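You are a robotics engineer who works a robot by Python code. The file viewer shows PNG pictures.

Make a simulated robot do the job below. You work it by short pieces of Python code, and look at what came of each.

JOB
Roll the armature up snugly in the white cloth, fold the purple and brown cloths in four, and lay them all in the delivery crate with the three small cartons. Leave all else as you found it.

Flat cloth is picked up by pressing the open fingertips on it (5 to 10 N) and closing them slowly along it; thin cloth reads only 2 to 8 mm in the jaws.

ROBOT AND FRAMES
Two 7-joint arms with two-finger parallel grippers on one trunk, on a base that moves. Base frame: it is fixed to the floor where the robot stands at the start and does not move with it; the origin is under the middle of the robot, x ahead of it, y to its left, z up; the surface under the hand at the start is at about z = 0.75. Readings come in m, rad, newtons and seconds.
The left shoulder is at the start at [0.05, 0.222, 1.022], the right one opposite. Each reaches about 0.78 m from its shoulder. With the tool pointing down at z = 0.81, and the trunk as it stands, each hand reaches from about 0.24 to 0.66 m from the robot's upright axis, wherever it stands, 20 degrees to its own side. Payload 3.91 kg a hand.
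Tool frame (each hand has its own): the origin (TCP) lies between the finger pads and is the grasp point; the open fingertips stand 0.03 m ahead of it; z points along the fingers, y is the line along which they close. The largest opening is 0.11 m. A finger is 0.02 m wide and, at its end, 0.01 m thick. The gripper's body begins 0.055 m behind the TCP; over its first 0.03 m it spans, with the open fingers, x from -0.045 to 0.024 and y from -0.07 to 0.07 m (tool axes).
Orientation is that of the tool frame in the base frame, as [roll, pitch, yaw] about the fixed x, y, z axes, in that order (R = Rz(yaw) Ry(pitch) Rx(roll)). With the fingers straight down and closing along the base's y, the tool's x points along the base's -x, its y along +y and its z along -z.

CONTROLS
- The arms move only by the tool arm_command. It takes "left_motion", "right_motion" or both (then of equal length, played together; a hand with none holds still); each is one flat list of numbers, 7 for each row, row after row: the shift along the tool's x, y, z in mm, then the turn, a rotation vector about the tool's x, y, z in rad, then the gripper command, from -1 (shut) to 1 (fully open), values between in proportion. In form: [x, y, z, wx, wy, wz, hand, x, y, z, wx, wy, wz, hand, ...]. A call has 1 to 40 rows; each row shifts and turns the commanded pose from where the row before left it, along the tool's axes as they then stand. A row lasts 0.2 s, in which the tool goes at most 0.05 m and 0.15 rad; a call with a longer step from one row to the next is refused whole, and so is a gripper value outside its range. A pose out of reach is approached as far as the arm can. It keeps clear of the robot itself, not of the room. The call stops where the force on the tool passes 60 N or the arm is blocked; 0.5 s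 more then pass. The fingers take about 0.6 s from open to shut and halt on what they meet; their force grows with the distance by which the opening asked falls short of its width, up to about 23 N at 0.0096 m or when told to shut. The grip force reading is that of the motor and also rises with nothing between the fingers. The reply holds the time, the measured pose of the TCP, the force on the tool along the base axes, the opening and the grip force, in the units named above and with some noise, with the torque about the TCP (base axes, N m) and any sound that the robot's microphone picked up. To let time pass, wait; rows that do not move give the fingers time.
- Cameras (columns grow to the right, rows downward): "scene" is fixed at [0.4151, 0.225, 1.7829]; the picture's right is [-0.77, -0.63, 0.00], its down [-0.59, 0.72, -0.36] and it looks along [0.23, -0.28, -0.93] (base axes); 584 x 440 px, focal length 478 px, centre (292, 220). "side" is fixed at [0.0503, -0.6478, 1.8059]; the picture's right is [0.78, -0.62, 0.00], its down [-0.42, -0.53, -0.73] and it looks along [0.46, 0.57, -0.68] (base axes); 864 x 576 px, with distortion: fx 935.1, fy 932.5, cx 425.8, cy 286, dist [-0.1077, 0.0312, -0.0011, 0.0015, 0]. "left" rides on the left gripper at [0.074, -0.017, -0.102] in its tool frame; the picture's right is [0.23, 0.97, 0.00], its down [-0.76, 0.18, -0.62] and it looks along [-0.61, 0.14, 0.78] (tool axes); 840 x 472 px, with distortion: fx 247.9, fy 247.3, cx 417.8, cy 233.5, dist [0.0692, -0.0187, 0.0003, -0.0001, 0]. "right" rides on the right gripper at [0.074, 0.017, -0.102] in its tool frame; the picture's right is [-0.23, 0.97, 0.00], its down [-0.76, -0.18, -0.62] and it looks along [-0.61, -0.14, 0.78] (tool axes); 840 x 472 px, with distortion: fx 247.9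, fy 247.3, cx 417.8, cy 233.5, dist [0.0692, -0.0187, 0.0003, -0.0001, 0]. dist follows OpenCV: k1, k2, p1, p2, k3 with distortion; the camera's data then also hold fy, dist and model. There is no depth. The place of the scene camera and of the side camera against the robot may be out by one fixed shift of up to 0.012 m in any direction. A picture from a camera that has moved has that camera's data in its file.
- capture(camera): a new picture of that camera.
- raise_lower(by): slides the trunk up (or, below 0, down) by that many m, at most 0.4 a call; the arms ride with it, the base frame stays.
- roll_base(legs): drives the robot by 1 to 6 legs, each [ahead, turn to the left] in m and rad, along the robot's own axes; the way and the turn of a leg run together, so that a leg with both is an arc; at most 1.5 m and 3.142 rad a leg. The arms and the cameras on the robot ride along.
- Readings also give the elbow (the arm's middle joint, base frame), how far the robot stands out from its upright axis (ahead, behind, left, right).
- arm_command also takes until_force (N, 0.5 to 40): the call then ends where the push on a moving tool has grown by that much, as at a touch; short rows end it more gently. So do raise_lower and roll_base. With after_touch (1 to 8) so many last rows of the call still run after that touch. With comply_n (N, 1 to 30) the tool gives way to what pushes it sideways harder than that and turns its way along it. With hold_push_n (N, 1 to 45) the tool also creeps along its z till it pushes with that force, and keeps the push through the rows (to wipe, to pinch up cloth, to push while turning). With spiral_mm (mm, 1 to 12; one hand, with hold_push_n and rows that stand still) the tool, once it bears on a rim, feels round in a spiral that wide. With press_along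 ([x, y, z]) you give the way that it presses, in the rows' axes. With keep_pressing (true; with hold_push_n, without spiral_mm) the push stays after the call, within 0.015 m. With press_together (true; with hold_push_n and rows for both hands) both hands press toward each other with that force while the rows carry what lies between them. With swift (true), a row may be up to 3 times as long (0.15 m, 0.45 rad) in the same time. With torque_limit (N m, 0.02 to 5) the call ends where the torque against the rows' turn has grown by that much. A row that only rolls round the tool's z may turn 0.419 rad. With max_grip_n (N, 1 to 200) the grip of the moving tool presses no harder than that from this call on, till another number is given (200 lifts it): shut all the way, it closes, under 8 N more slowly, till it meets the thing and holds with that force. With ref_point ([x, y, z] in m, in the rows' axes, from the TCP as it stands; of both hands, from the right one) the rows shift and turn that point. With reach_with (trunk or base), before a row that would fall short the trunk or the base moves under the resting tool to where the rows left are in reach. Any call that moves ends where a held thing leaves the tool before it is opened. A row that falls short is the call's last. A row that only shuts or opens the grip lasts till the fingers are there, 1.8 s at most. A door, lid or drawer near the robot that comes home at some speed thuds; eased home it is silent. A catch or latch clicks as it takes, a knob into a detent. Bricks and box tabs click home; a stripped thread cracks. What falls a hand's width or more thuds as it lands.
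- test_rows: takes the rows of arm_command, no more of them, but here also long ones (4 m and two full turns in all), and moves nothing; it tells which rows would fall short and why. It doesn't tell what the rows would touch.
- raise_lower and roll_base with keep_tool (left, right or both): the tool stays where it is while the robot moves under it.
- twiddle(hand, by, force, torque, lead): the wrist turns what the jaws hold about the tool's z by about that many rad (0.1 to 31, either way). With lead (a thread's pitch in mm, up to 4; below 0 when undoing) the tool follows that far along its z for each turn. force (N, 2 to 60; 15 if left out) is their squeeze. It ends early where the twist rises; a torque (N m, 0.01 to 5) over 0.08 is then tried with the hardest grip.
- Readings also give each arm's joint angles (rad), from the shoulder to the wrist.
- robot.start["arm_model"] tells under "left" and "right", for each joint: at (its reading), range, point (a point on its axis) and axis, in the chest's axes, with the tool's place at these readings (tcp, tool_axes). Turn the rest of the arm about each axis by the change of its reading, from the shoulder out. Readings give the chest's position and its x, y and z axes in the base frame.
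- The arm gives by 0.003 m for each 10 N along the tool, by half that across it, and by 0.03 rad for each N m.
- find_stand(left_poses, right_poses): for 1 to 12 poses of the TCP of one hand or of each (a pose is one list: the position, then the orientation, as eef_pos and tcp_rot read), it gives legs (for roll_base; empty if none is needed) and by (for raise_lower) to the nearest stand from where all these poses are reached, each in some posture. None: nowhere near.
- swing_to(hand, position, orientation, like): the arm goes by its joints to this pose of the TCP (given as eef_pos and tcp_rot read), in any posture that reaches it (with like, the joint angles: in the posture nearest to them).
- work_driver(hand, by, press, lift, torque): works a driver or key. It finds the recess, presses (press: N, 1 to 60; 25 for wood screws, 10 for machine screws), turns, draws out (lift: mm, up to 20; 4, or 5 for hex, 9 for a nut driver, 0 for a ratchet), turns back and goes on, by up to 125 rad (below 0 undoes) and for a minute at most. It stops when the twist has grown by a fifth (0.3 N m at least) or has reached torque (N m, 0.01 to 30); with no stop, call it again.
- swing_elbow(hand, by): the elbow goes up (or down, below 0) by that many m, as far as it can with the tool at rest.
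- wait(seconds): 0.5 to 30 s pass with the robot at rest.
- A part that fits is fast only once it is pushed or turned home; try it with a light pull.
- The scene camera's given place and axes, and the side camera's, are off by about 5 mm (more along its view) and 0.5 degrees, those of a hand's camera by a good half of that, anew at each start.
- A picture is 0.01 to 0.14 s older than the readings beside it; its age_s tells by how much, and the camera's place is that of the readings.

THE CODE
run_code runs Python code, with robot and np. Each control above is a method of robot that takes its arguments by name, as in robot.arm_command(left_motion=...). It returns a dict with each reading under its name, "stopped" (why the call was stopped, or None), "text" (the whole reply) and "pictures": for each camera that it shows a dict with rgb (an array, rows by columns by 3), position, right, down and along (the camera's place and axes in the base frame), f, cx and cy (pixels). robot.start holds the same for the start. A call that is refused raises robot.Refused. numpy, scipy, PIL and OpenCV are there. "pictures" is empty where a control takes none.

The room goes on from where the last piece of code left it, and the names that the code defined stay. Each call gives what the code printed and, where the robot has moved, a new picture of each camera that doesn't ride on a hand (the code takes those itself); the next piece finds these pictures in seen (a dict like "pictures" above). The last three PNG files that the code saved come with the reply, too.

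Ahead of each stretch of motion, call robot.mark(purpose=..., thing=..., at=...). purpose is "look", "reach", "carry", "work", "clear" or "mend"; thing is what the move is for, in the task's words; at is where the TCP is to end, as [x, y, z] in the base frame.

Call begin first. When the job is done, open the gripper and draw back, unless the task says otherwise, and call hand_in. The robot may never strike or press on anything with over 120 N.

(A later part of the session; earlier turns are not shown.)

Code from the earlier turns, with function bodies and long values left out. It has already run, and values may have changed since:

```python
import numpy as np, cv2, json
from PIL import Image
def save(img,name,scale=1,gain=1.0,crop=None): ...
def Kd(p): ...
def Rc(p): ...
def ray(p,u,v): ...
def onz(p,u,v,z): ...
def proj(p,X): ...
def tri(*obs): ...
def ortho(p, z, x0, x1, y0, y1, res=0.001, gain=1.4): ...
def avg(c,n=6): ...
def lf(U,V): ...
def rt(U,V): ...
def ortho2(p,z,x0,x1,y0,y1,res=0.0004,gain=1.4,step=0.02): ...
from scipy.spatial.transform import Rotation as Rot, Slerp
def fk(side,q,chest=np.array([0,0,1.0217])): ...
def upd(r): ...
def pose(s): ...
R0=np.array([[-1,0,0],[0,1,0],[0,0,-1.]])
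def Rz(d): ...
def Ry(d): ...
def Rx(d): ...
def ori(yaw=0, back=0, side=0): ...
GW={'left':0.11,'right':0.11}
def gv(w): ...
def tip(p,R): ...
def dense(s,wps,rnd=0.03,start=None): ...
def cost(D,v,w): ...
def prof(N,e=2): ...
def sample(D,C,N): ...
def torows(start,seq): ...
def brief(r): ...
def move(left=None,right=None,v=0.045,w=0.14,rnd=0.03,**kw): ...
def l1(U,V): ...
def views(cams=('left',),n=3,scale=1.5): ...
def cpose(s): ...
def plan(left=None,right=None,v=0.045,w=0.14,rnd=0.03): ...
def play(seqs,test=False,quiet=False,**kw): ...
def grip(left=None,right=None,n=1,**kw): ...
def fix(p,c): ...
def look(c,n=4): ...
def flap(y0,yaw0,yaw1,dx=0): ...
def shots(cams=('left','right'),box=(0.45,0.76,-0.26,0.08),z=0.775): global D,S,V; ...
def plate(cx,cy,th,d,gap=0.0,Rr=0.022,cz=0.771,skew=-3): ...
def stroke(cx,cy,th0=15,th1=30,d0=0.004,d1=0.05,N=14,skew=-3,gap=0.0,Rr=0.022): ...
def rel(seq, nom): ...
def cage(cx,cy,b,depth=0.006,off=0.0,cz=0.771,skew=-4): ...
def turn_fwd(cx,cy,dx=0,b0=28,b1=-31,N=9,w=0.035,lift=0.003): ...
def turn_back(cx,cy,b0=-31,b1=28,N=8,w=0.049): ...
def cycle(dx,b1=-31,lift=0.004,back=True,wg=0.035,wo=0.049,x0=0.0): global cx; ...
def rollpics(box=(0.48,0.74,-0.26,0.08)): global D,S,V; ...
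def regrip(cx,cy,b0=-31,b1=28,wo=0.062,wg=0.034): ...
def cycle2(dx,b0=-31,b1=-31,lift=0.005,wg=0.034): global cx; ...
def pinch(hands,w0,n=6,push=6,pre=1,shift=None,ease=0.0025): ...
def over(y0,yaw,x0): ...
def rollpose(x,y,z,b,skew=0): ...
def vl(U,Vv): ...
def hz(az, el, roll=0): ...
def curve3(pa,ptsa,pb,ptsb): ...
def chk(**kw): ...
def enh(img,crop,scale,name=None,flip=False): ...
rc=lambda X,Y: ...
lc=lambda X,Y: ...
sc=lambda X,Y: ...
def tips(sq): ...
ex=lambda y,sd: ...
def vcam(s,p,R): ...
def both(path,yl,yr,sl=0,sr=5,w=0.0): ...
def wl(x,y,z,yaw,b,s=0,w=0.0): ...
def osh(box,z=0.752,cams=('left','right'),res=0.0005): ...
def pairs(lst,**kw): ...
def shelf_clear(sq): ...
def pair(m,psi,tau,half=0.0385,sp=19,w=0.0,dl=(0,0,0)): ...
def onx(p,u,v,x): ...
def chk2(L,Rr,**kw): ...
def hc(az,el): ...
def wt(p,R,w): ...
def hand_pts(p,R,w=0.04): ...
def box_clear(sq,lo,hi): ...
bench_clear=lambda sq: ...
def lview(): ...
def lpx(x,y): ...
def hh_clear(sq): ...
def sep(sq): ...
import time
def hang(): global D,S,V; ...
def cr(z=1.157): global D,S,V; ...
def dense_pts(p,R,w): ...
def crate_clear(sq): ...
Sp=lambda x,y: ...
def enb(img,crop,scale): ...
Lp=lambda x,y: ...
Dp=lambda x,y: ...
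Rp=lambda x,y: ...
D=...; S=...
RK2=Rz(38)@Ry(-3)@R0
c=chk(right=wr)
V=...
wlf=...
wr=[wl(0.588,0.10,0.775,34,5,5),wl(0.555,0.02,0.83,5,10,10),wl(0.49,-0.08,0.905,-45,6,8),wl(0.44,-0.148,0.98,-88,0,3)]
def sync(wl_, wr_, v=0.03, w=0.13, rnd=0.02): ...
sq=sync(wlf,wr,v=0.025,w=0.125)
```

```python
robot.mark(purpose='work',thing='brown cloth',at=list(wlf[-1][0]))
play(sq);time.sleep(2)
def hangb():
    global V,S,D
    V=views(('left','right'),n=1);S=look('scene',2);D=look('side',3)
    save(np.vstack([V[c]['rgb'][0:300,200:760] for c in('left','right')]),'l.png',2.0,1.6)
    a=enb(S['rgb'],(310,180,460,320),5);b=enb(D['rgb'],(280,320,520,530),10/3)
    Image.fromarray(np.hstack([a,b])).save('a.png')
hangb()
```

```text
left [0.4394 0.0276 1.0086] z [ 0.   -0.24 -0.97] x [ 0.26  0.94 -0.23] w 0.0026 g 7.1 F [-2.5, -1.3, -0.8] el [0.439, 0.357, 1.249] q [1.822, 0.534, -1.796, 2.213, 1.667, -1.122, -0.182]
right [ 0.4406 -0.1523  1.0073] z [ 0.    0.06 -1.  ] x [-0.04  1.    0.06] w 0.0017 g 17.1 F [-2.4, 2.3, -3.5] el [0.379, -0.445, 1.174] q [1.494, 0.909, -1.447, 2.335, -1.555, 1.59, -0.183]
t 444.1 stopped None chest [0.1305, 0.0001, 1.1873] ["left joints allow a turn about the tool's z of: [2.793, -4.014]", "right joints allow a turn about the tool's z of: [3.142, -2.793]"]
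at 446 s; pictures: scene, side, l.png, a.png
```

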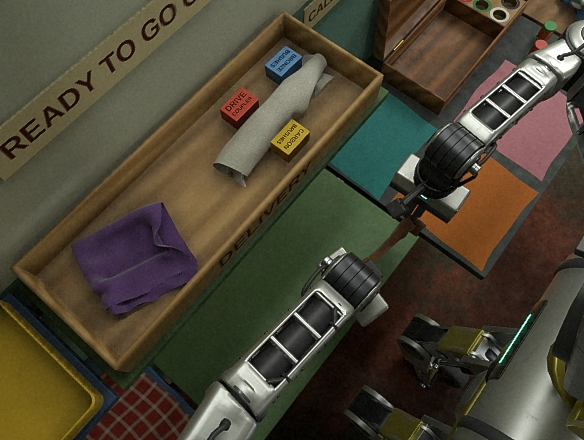

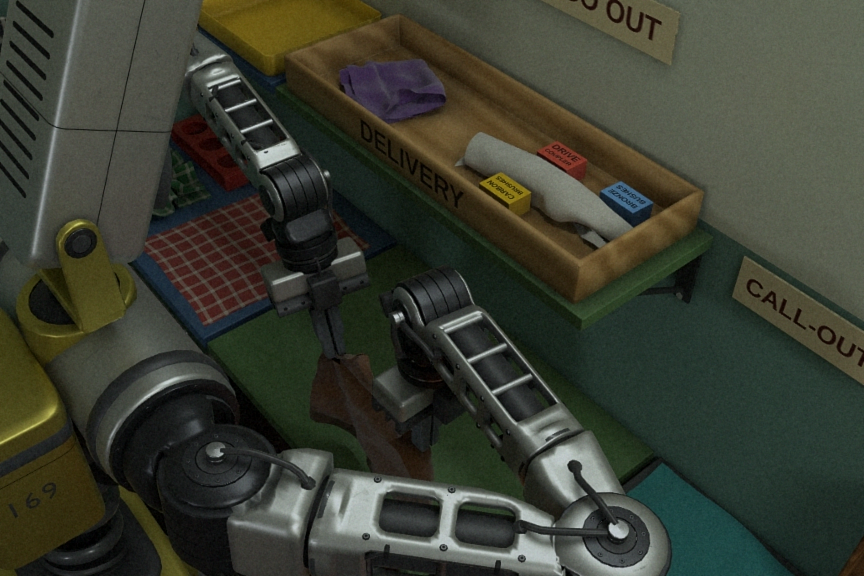

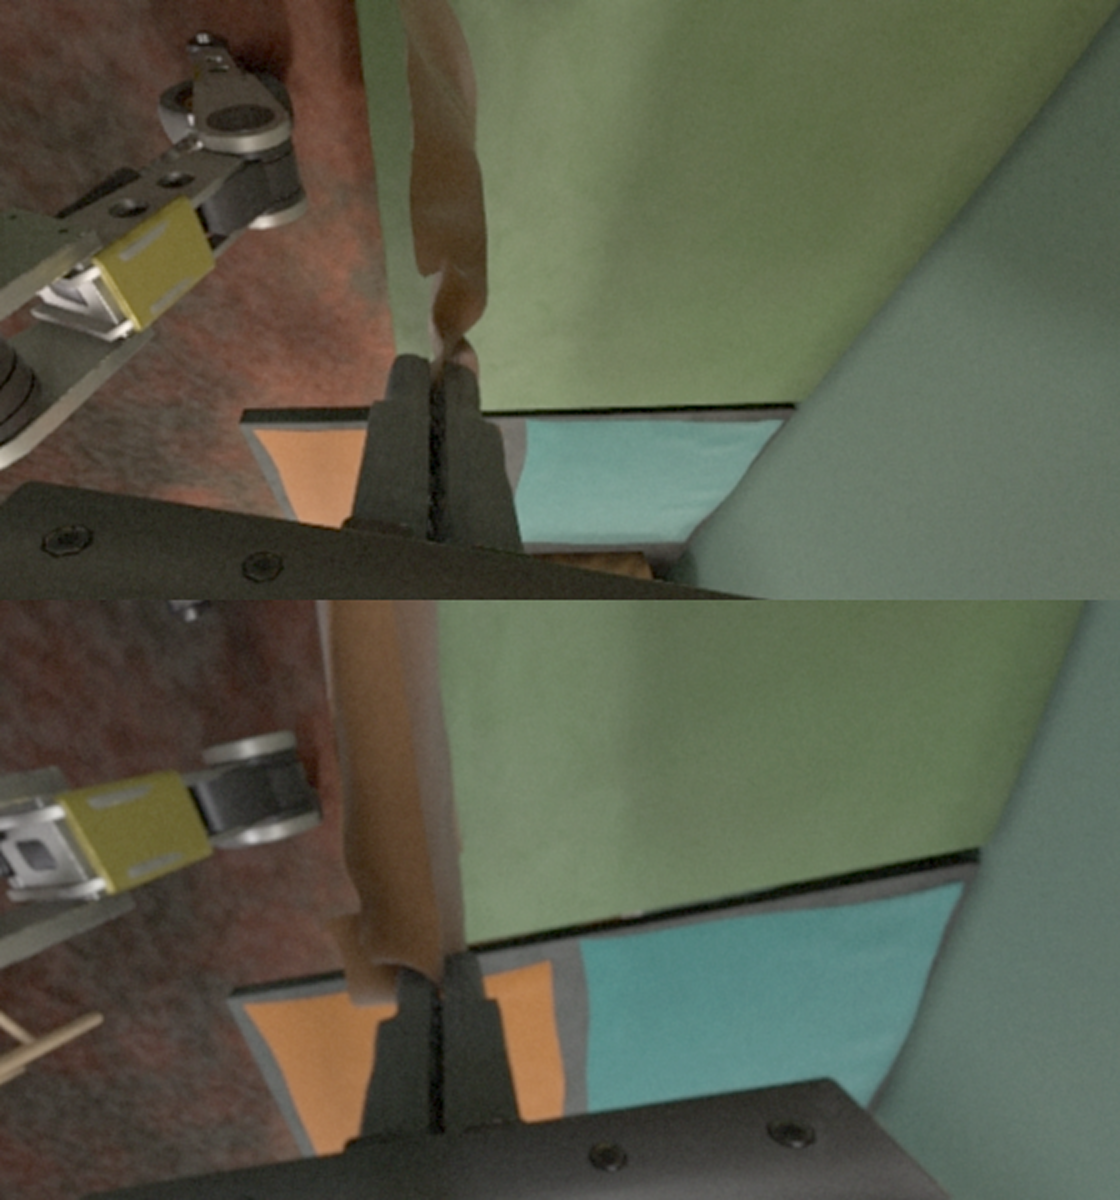

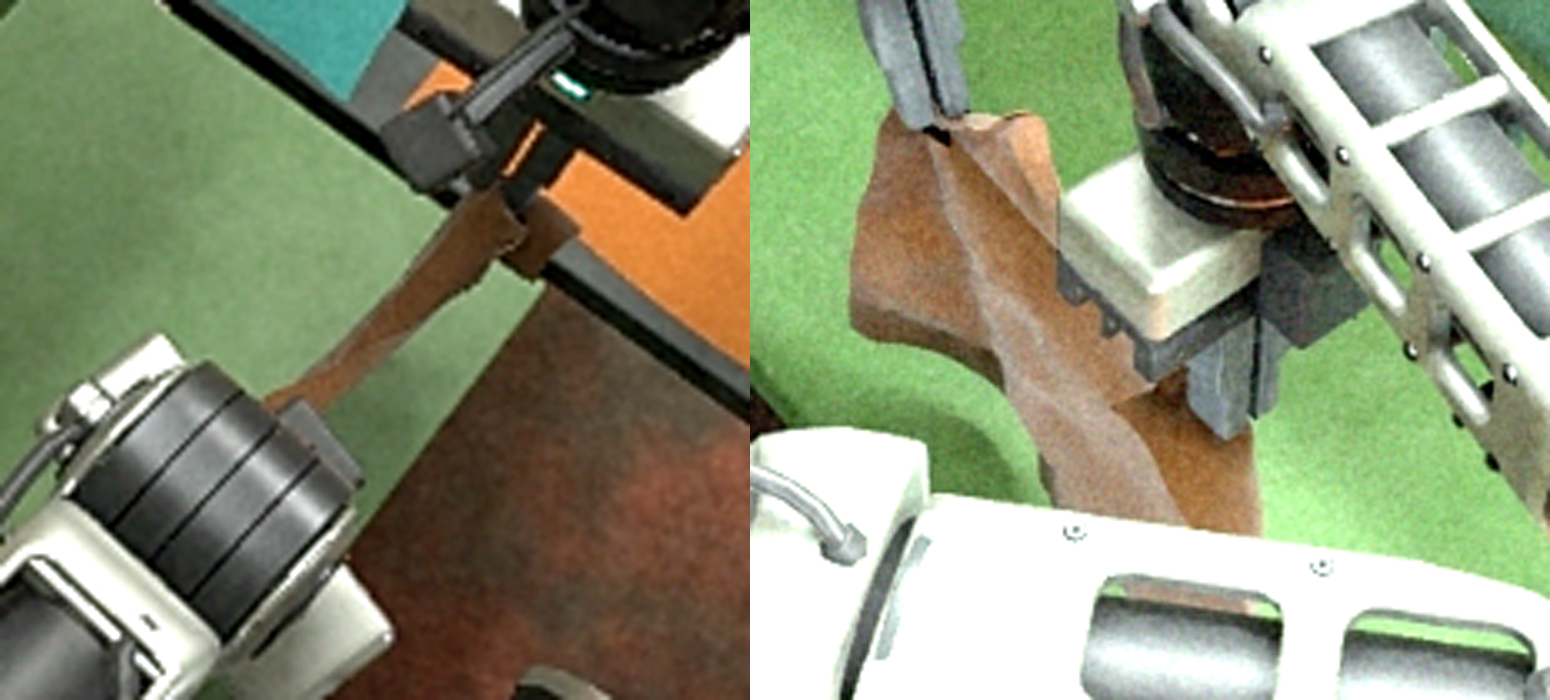

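```python
r=upd(robot.wait(seconds=2));brief(r)
V=views(('left','right'),n=2);S=look('scene',3);D=look('side',5)
Image.fromarray(np.hstack([enb(V['left']['rgb'],(360,0,500,220),4),enb(V['right']['rgb'],(330,0,470,220),4)])).save('l.png')
Image.fromarray(enb(D['rgb'],(290,330,460,520),5)).save('a.png')
for x in(0.42,0.44,0.46): print(x,onx(D,280+(850-750)*.3,320+325*.3,x),onx(D,280+(1000-750)*.3,320+385*.3,x),onx(D,280+(1050-750)*.3,320+500*.3,x))
```

```text
left [0.4392 0.0275 1.0085] z [ 0.   -0.24 -0.97] x [ 0.26  0.94 -0.23] w 0.0026 g 6.6 F [-2.4, -1.2, -0.9] el [0.439, 0.357, 1.249] q [1.822, 0.534, -1.796, 2.213, 1.667, -1.122, -0.182]
right [ 0.4403 -0.1523  1.0069] z [ 0.    0.06 -1.  ] x [-0.04  1.    0.06] w 0.0017 g 17.2 F [-1.7, 2.2, -3.1] el [0.379, -0.445, 1.174] q [1.492, 0.909, -1.447, 2.337, -1.555, 1.588, -0.182]
t 447.6 stopped None chest [0.1304, -0.0, 1.1873] []
0.42 [0.42  0.07  0.819] [ 0.42  -0.041  0.891] [ 0.42  -0.069  0.85 ]
0.44 [0.44  0.108 0.767] [ 0.44  -0.009  0.843] [ 0.44  -0.038  0.8  ]
0.46 [0.46  0.147 0.715] [0.46  0.024 0.795] [ 0.46  -0.008  0.749]
at 448 s; pictures: scene, side, l.png, a.png
```

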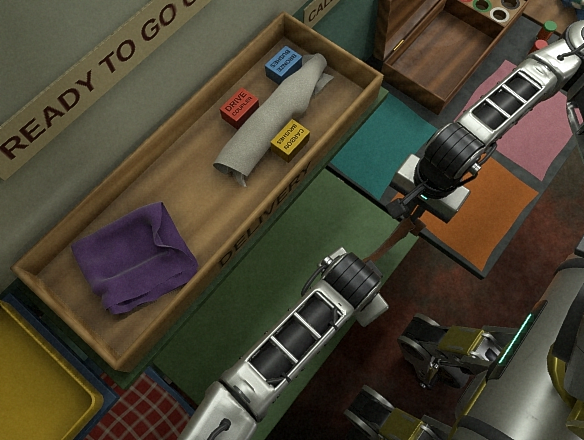

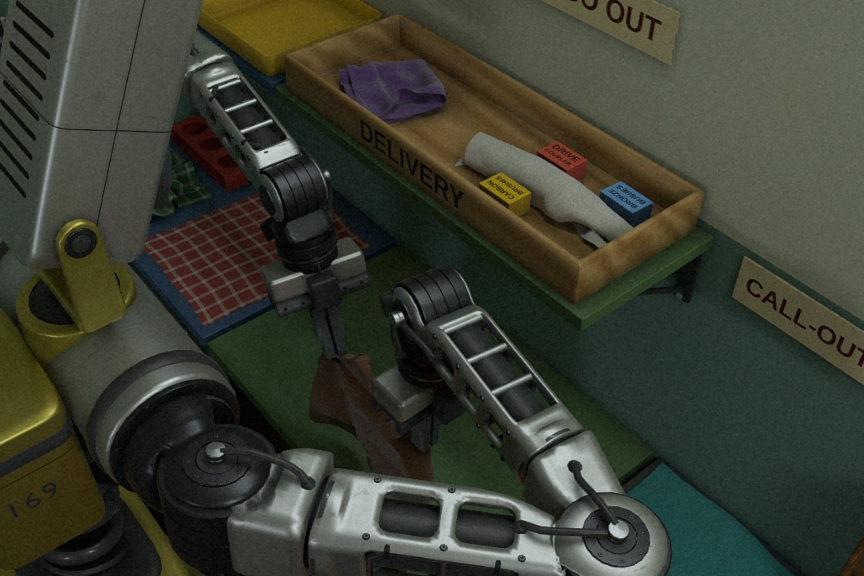

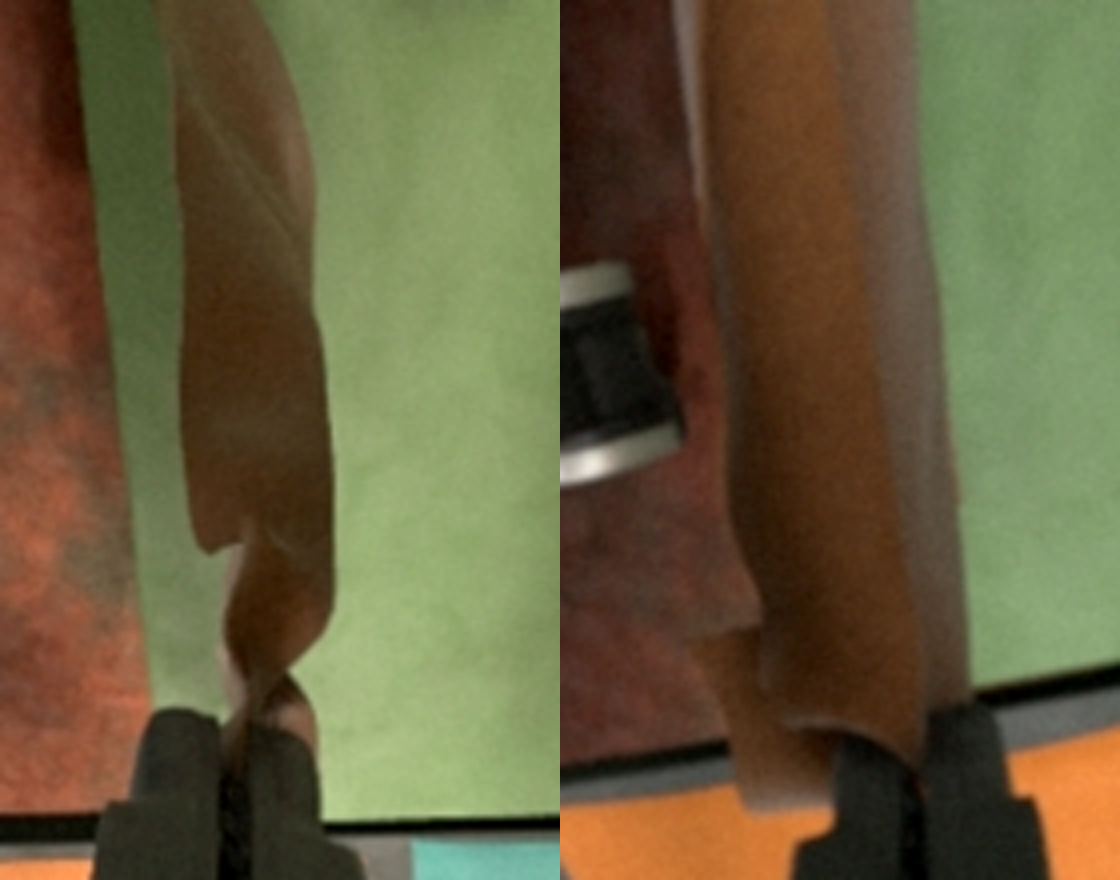

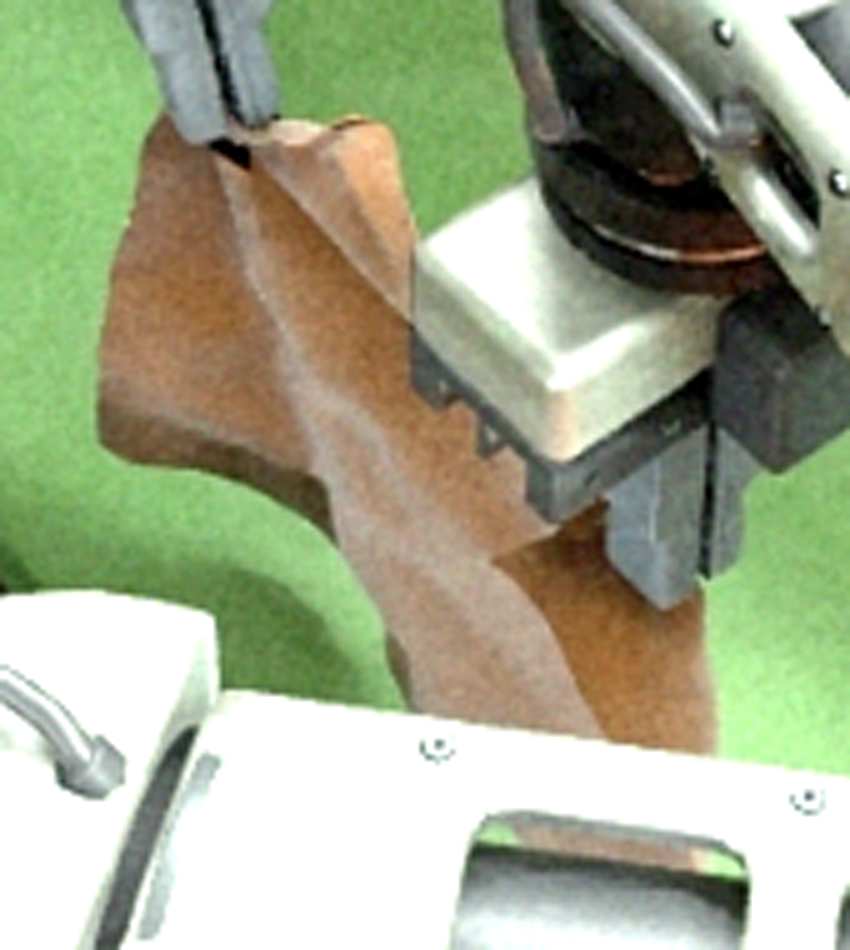

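```python
Image.fromarray(np.hstack([enb(S['rgb'],(355,195,445,285),9),enb(V['left']['rgb'],(385,100,475,190),9)])).save('a.png')
Rp=lambda x,y:(V['right'],330+(x-560)/4,y/4);Dp=lambda x,y:(D,290+x/5,330+y/5);Lp=lambda x,y:(V['left'],360+x/4,y/4)
print('K1',tri(Rp(685,640),(S,310+545/5,180+280/5)),tri(Rp(750,808),(S,310+580/5,180+232/5)))
print('peak',tri(Dp(385,125),Lp(292,672)))
for s in('left','right'):
    p,R=pose(s);print(s,p+0.03*R[:,2],proj(D,p+0.03*R[:,2])*5-[290*5,330*5])
```

```text
K1 (array([ 0.4083, -0.1302,  0.9692]), [0.0054, 0.0054]) (array([ 0.4065, -0.1658,  0.9491]), [0.0024, 0.0024])
peak (array([0.4636, 0.0119, 0.9536]), [0.0151, 0.0151])
left [0.43929489 0.02021475 0.97939818] [[223.41005153 106.67728439]]
right [ 0.44034368 -0.1505283   0.97695239] [[666.2606776  549.51196555]]
at 448 s; pictures: a.png
```

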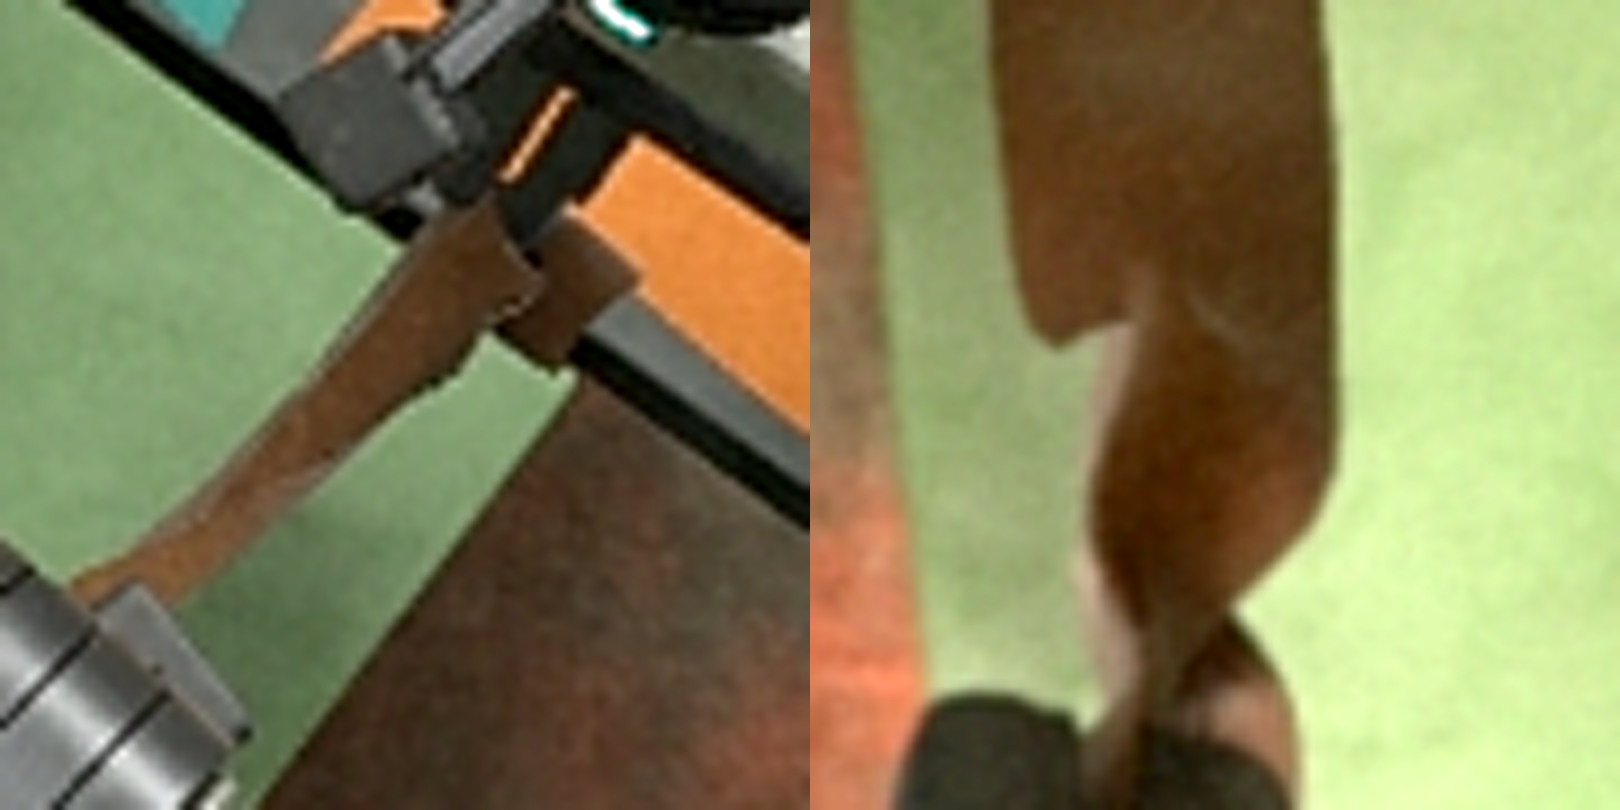

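```python
path=[(0.447,0.952,0),(0.49,0.915,4),(0.56,0.873,16),(0.625,0.842,26)]
wlf=[wl(x,0.020,z,-108,b,-12) for x,z,b in path]
wr=[wl(x,-0.154,z,-85,b,3) for x,z,b in path]
sq=sync(wlf,wr,v=0.018)
t=play(sq,test=True);print(shelf_clear(sq),hh_clear(sq))
if 'every row' in t['text'] and hh_clear(sq)>0.015 and min(shelf_clear(sq).values())>0.015:
    robot.mark(purpose='work',thing='brown cloth',at=list(wlf[-1][0]))
    play(sq);osh((0.40,0.70,-0.22,0.14),res=0.0006)
```

```text
15 rows: every row is in reach
{'left': np.float64(0.032), 'right': np.float64(0.03)} 0.055
left [0.6112 0.0237 0.868 ] z [ 0.44 -0.19 -0.88] x [ 0.28  0.96 -0.07] w 0.0026 g 7.2 F [-0.8, -2.8, -1.9] el [0.465, 0.309, 1.168] q [1.532, 0.354, -2.04, 1.717, 0.916, -0.887, -0.14]
right [ 0.6124 -0.1571  0.8662] z [ 0.44  0.06 -0.9 ] x [-0.08  1.    0.02] w 0.0017 g 17.3 F [-3.0, 2.1, -1.4] el [0.397, -0.413, 1.112] q [1.243, 0.761, -1.67, 1.852, -2.33, 1.115, -0.353]
t 451.0 stopped None chest [0.1303, -0.0002, 1.1874] ["left joints allow a turn about the tool's z of: [3.316, -4.363]", "right joints allow a turn about the tool's z of: [4.014, -3.142]"]
at 451 s; pictures: scene, side, l.png, a.png, o.png
```

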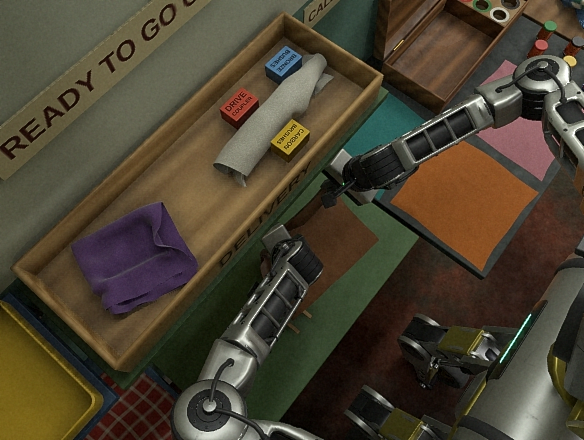

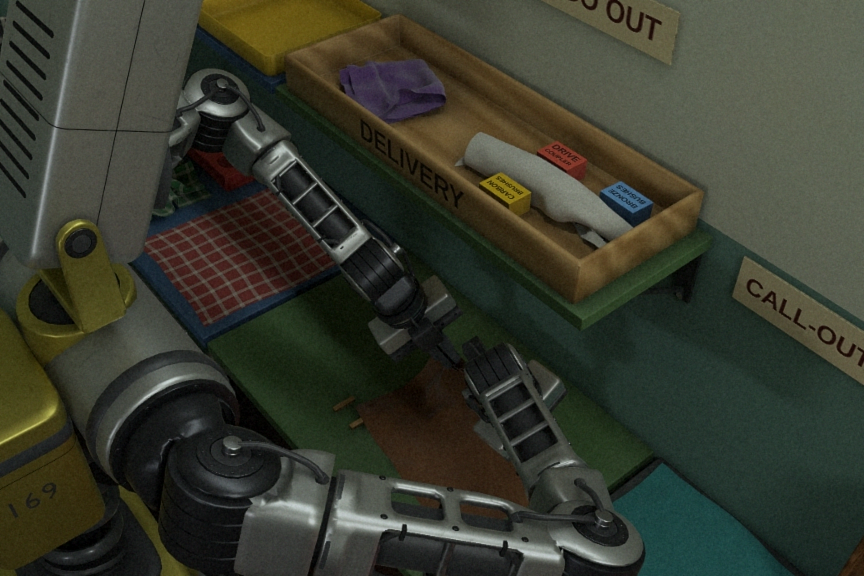

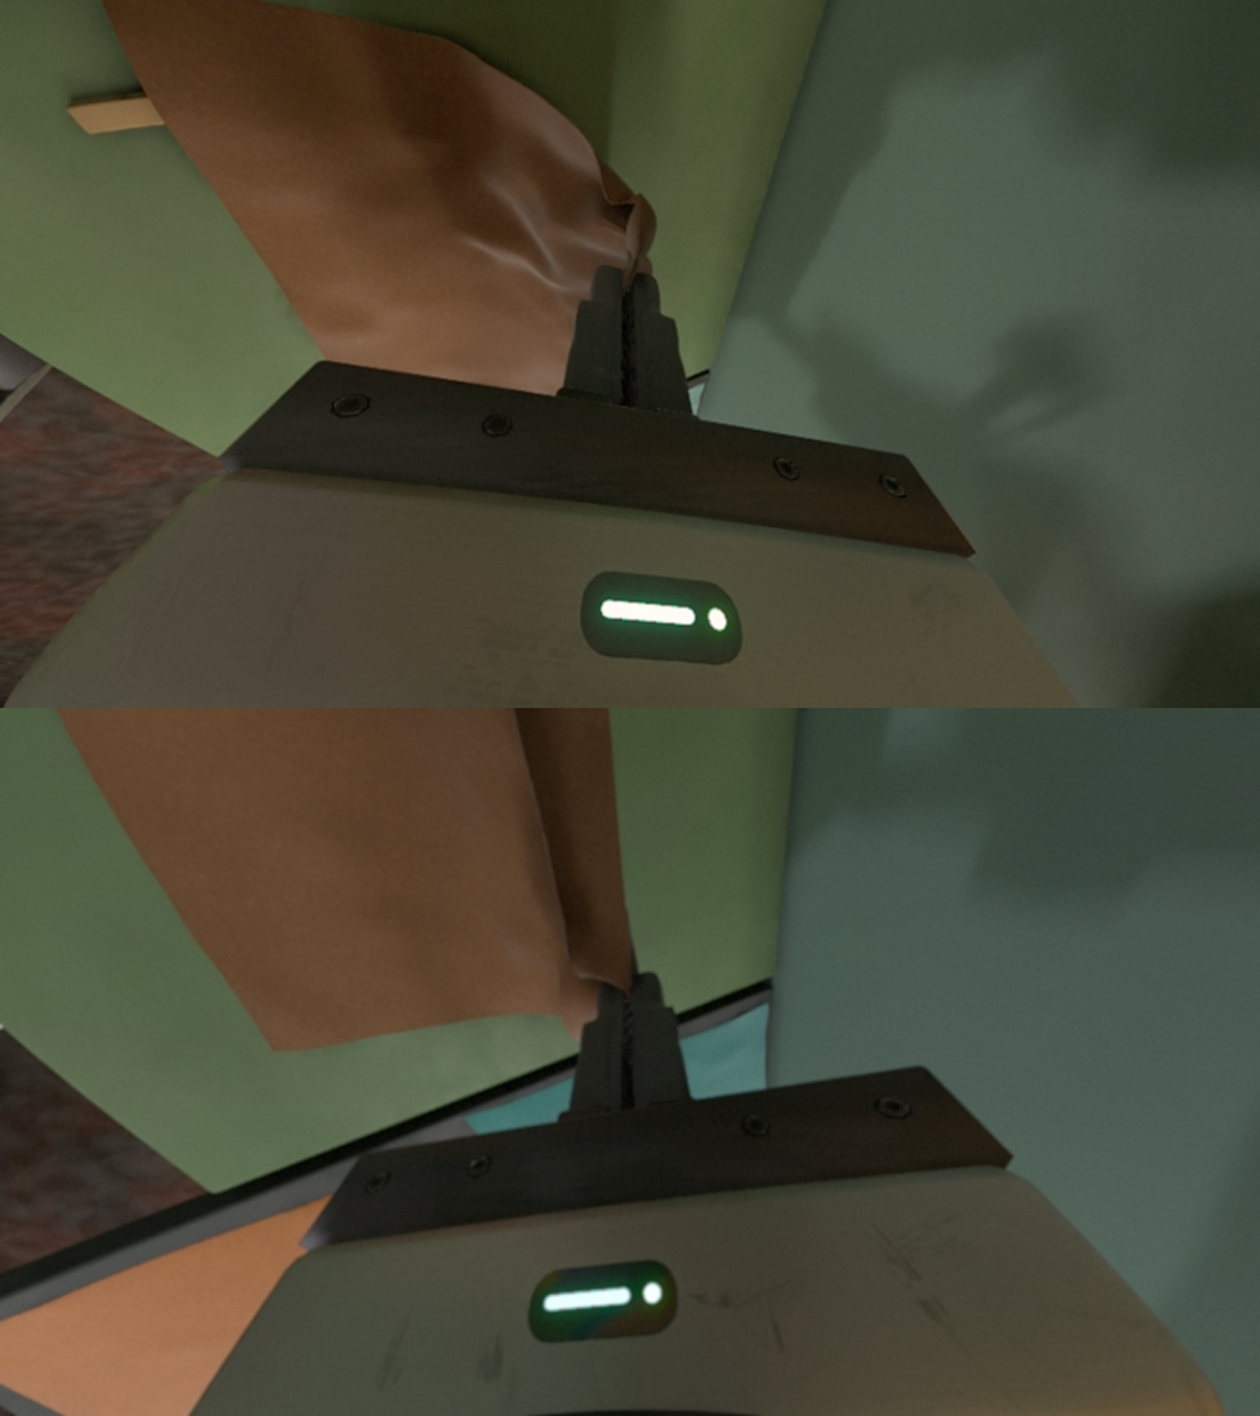

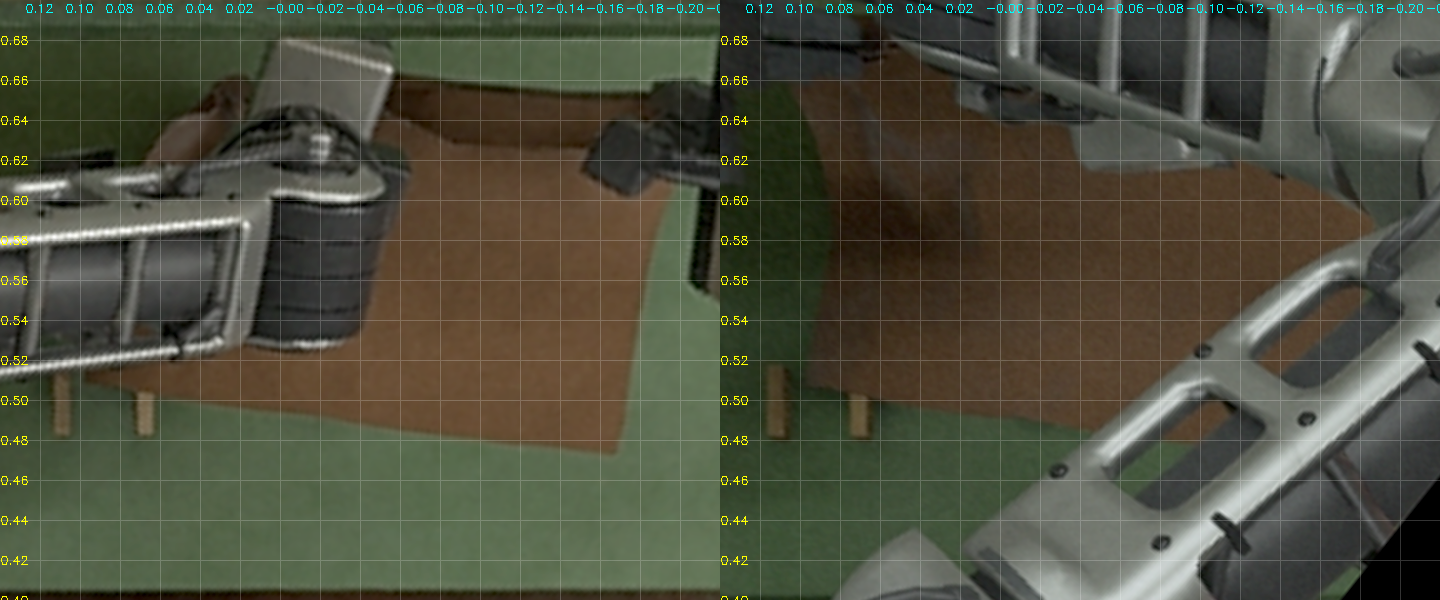

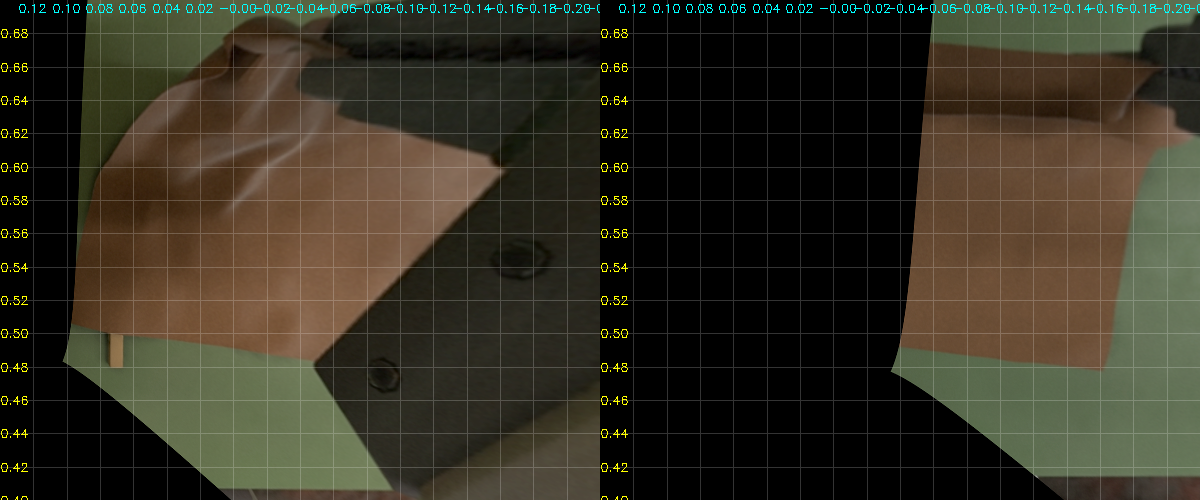

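```python
K1=np.array([0.474,-0.167]);th=np.radians(-7.3);U=np.array([np.cos(th),np.sin(th)]);Vv=np.array([-np.sin(th),np.cos(th)])
def uv(u,v,z,yaw,b,s,w=0.0):
    x,y=K1+u*U+v*Vv;return wl(x,y,z,yaw,b,s,w)
wlf=[uv(0.134,0.205,0.804,-112,20,-12),uv(0.116,0.205,0.795,-116,10,-12),uv(0.092,0.205,0.786,-120,0,-12)]
wr=[uv(0.143,0.032,0.816,-85,20,3),uv(0.108,0.032,0.806,-82,10,3),uv(0.072,0.032,0.79,-78,0,3)]
sq=sync(wlf,wr,v=0.014,w=0.08)
t=play(sq,test=True);print(shelf_clear(sq),hh_clear(sq),sep(sq))
if 'every row' in t['text'] and hh_clear(sq)>0.015 and min(shelf_clear(sq).values())>0.015:
    robot.mark(purpose='work',thing='brown cloth',at=list(wlf[-1][0]))
    play(sq);osh((0.42,0.68,-0.22,0.14),z=0.757,res=0.0005)
```

```text
10 rows: every row is in reach
{'left': np.float64(0.046), 'right': np.float64(0.042)} 0.055 [0.174 0.174 0.174 0.174 0.173 0.173 0.174 0.174 0.174 0.174]
left [0.5904 0.0287 0.8152] z [-0.   -0.21 -0.98] x [ 0.5   0.84 -0.19] w 0.0026 g 7.0 F [-2.5, -2.2, 0.6] el [0.4659, 0.292, 1.138] q [1.429, 0.295, -2.007, 1.391, 1.628, -0.885, -1.021]
right [ 0.5508 -0.1465  0.8176] z [ 0.    0.06 -1.  ] x [-0.2   0.98  0.06] w 0.0017 g 17.6 F [0.5, 1.7, -1.0] el [0.408, -0.393, 1.098] q [1.208, 0.675, -1.689, 1.702, -1.881, 1.218, -0.689]
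t 453.4 stopped None chest [0.1304, -0.0, 1.1867] ["left joints allow a turn about the tool's z of: [1.92, -4.014]", "right joints allow a turn about the tool's z of: [3.84, -2.269]"]
at 454 s; pictures: scene, side, l.png, a.png, o.png
```

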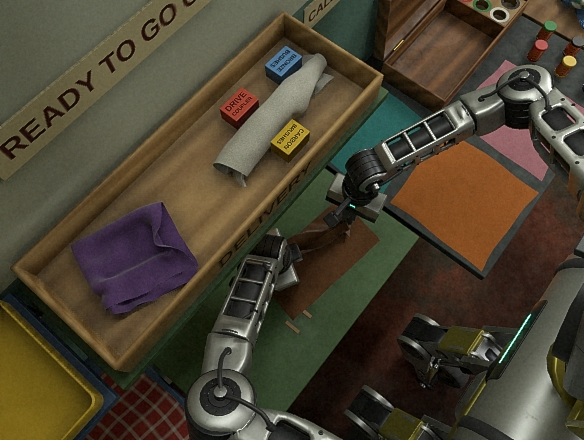

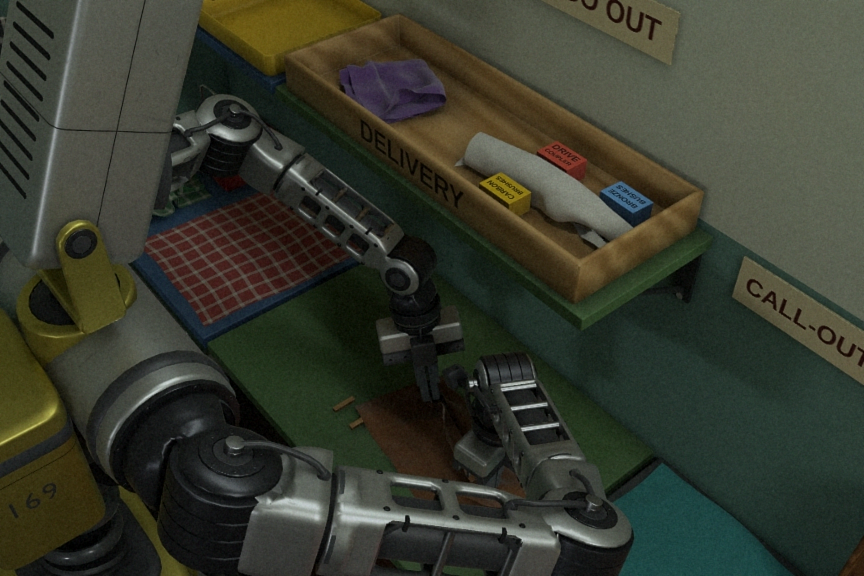

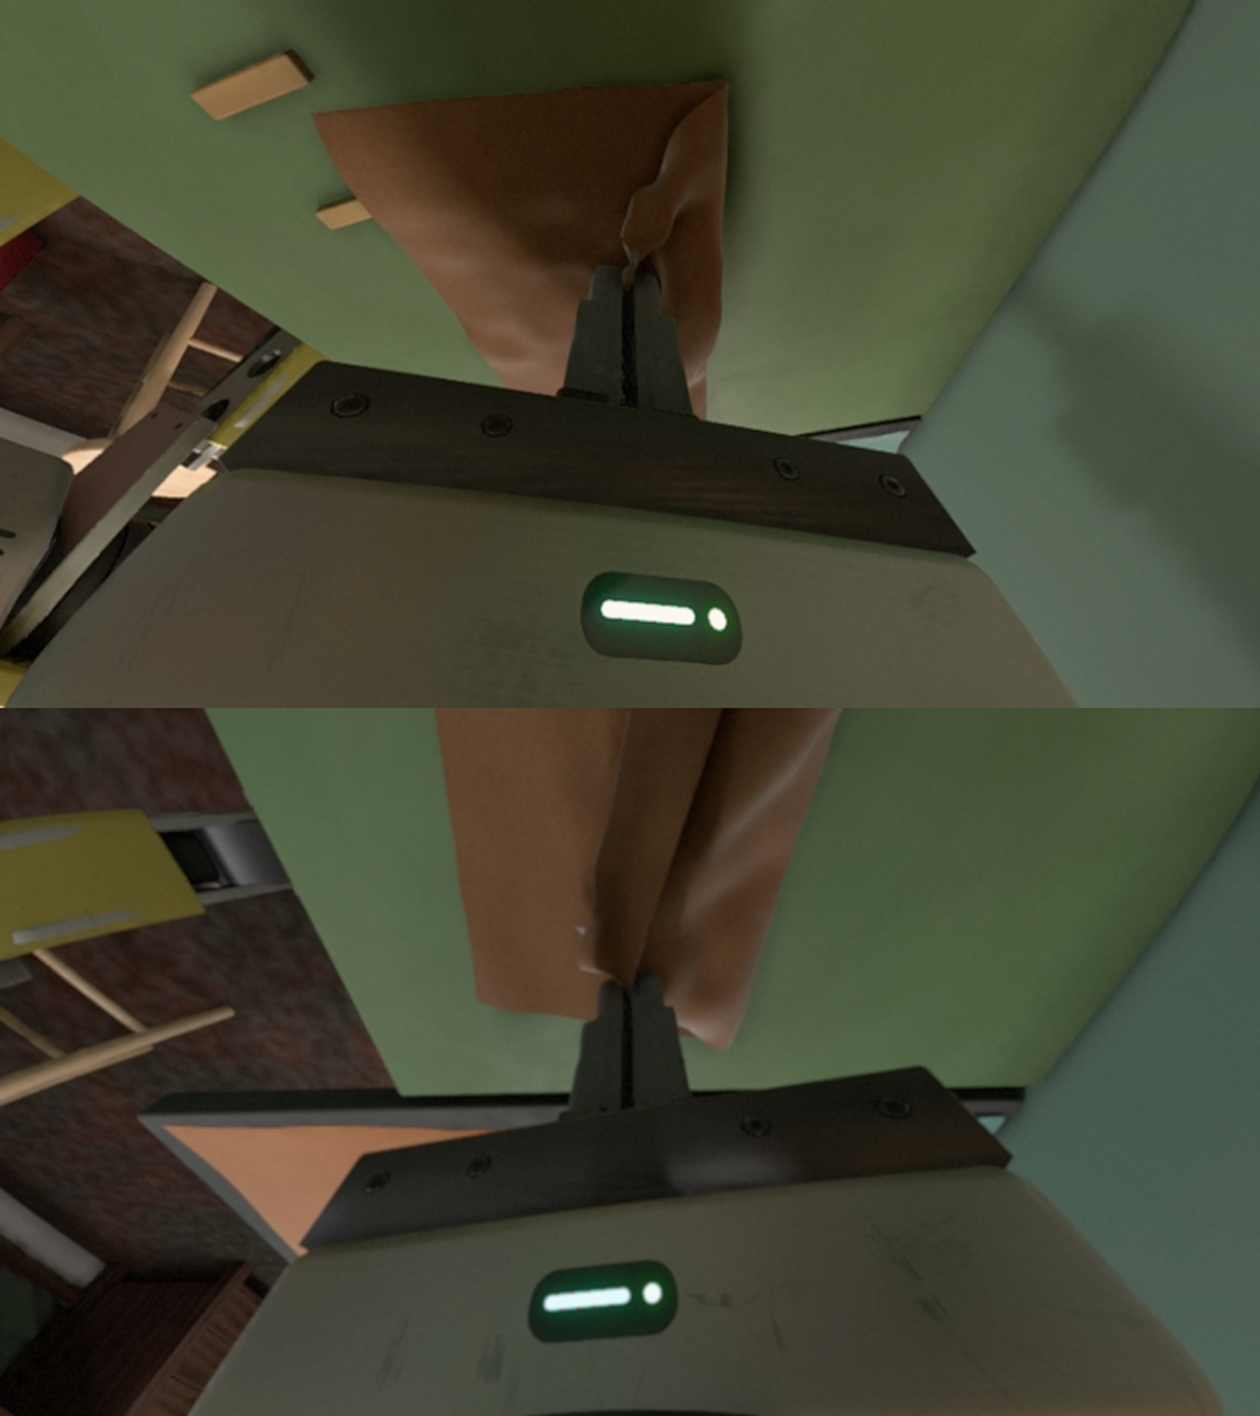

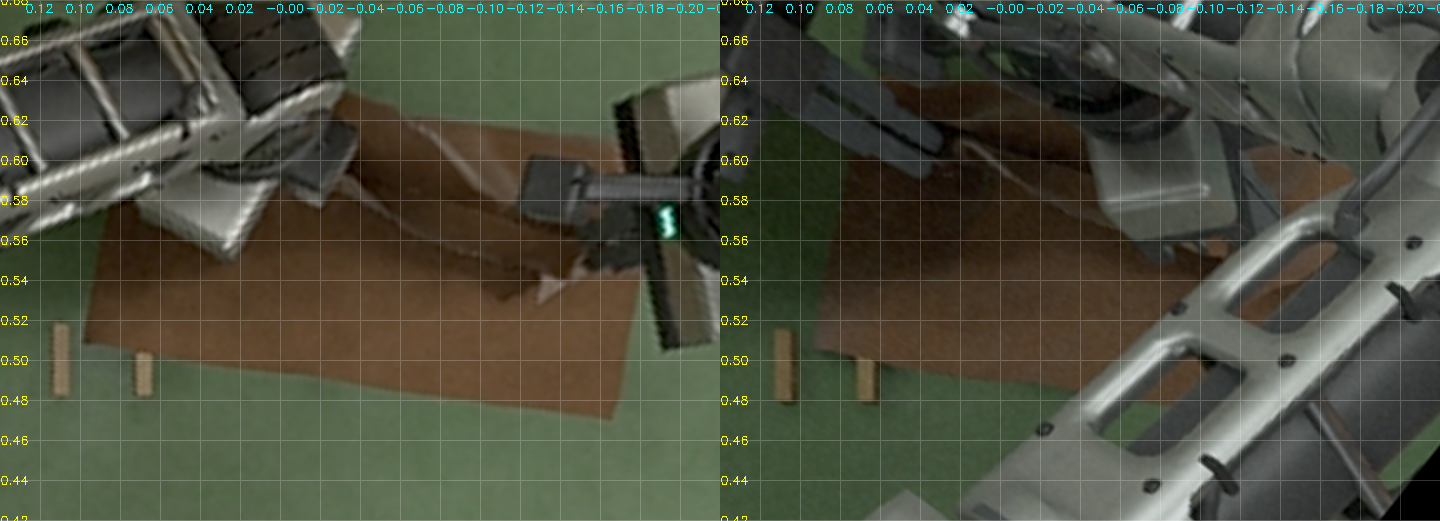

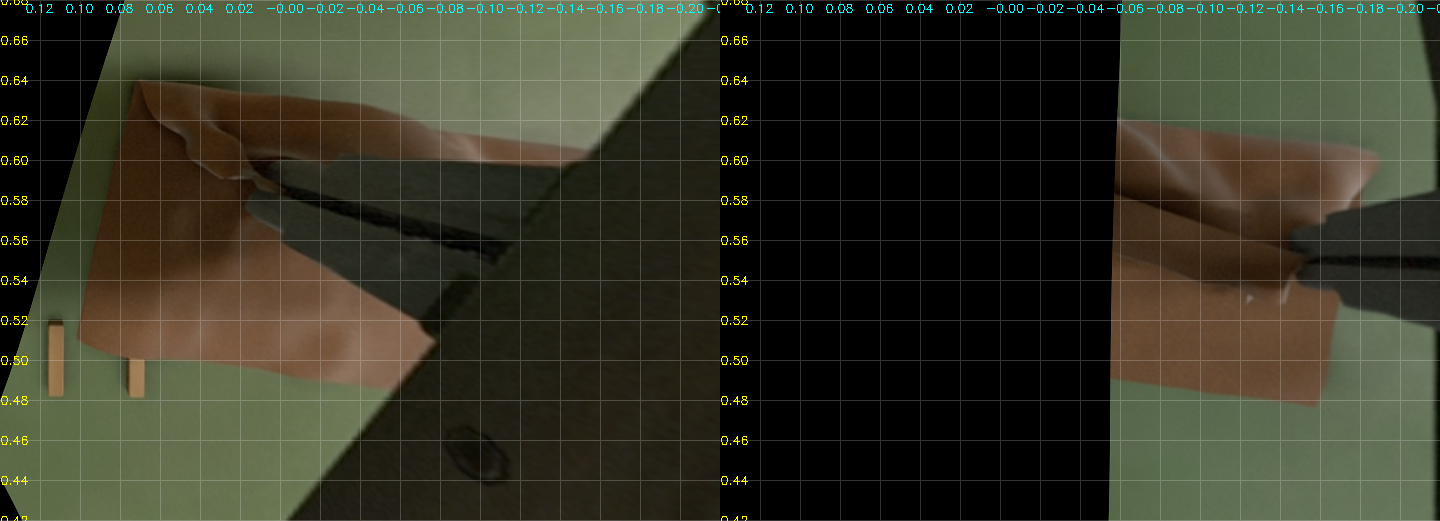

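```python
wlf=[uv(0.078,0.204,0.778,-125,-3,-12)]
wr=[uv(0.060,0.032,0.785,-76,0,3)]
robot.mark(purpose='mend',thing='brown cloth left corner',at=list(wlf[-1][0]))
play(sync(wlf,wr,v=0.008,w=0.06),quiet=True)
grip(left=0.03,quiet=True)
wlf=[uv(0.075,0.21,0.80,-125,0,-12,0.036),uv(0.065,0.225,0.825,-115,5,-14,0.04)]
sq=plan(left=wlf,v=0.02);print(shelf_clear(sq),hh_clear(sq))
play(sq);osh((0.46,0.68,-0.10,0.14),z=0.757,res=0.0004)
Image.fromarray(enb(V['left']['rgb'],(250,20,600,290),3.5)).save('l.png')
```

```text
{'left': np.float64(0.032)} 0.066
left [0.5646 0.0546 0.8532] z [ 0.09 -0.24 -0.97] x [ 0.42  0.89 -0.18] w 0.0397 g 0.0 F [-1.1, 0.6, -1.7] el [0.455, 0.337, 1.173] q [1.546, 0.456, -2.053, 1.702, 1.459, -0.829, -0.71]
right [ 0.5383 -0.1458  0.8116] z [ 0.    0.06 -1.  ] x [-0.24  0.97  0.06] w 0.0017 g 17.4 F [-1.9, -0.8, -1.6] el [0.405, -0.395, 1.096] q [1.19, 0.684, -1.707, 1.737, -1.913, 1.206, -0.695]
t 457.1 stopped None chest [0.1305, -0.0, 1.1889] ["left joints allow a turn about the tool's z of: [2.269, -3.84]"]
at 457 s; pictures: scene, side, a.png, o.png, l.png
```

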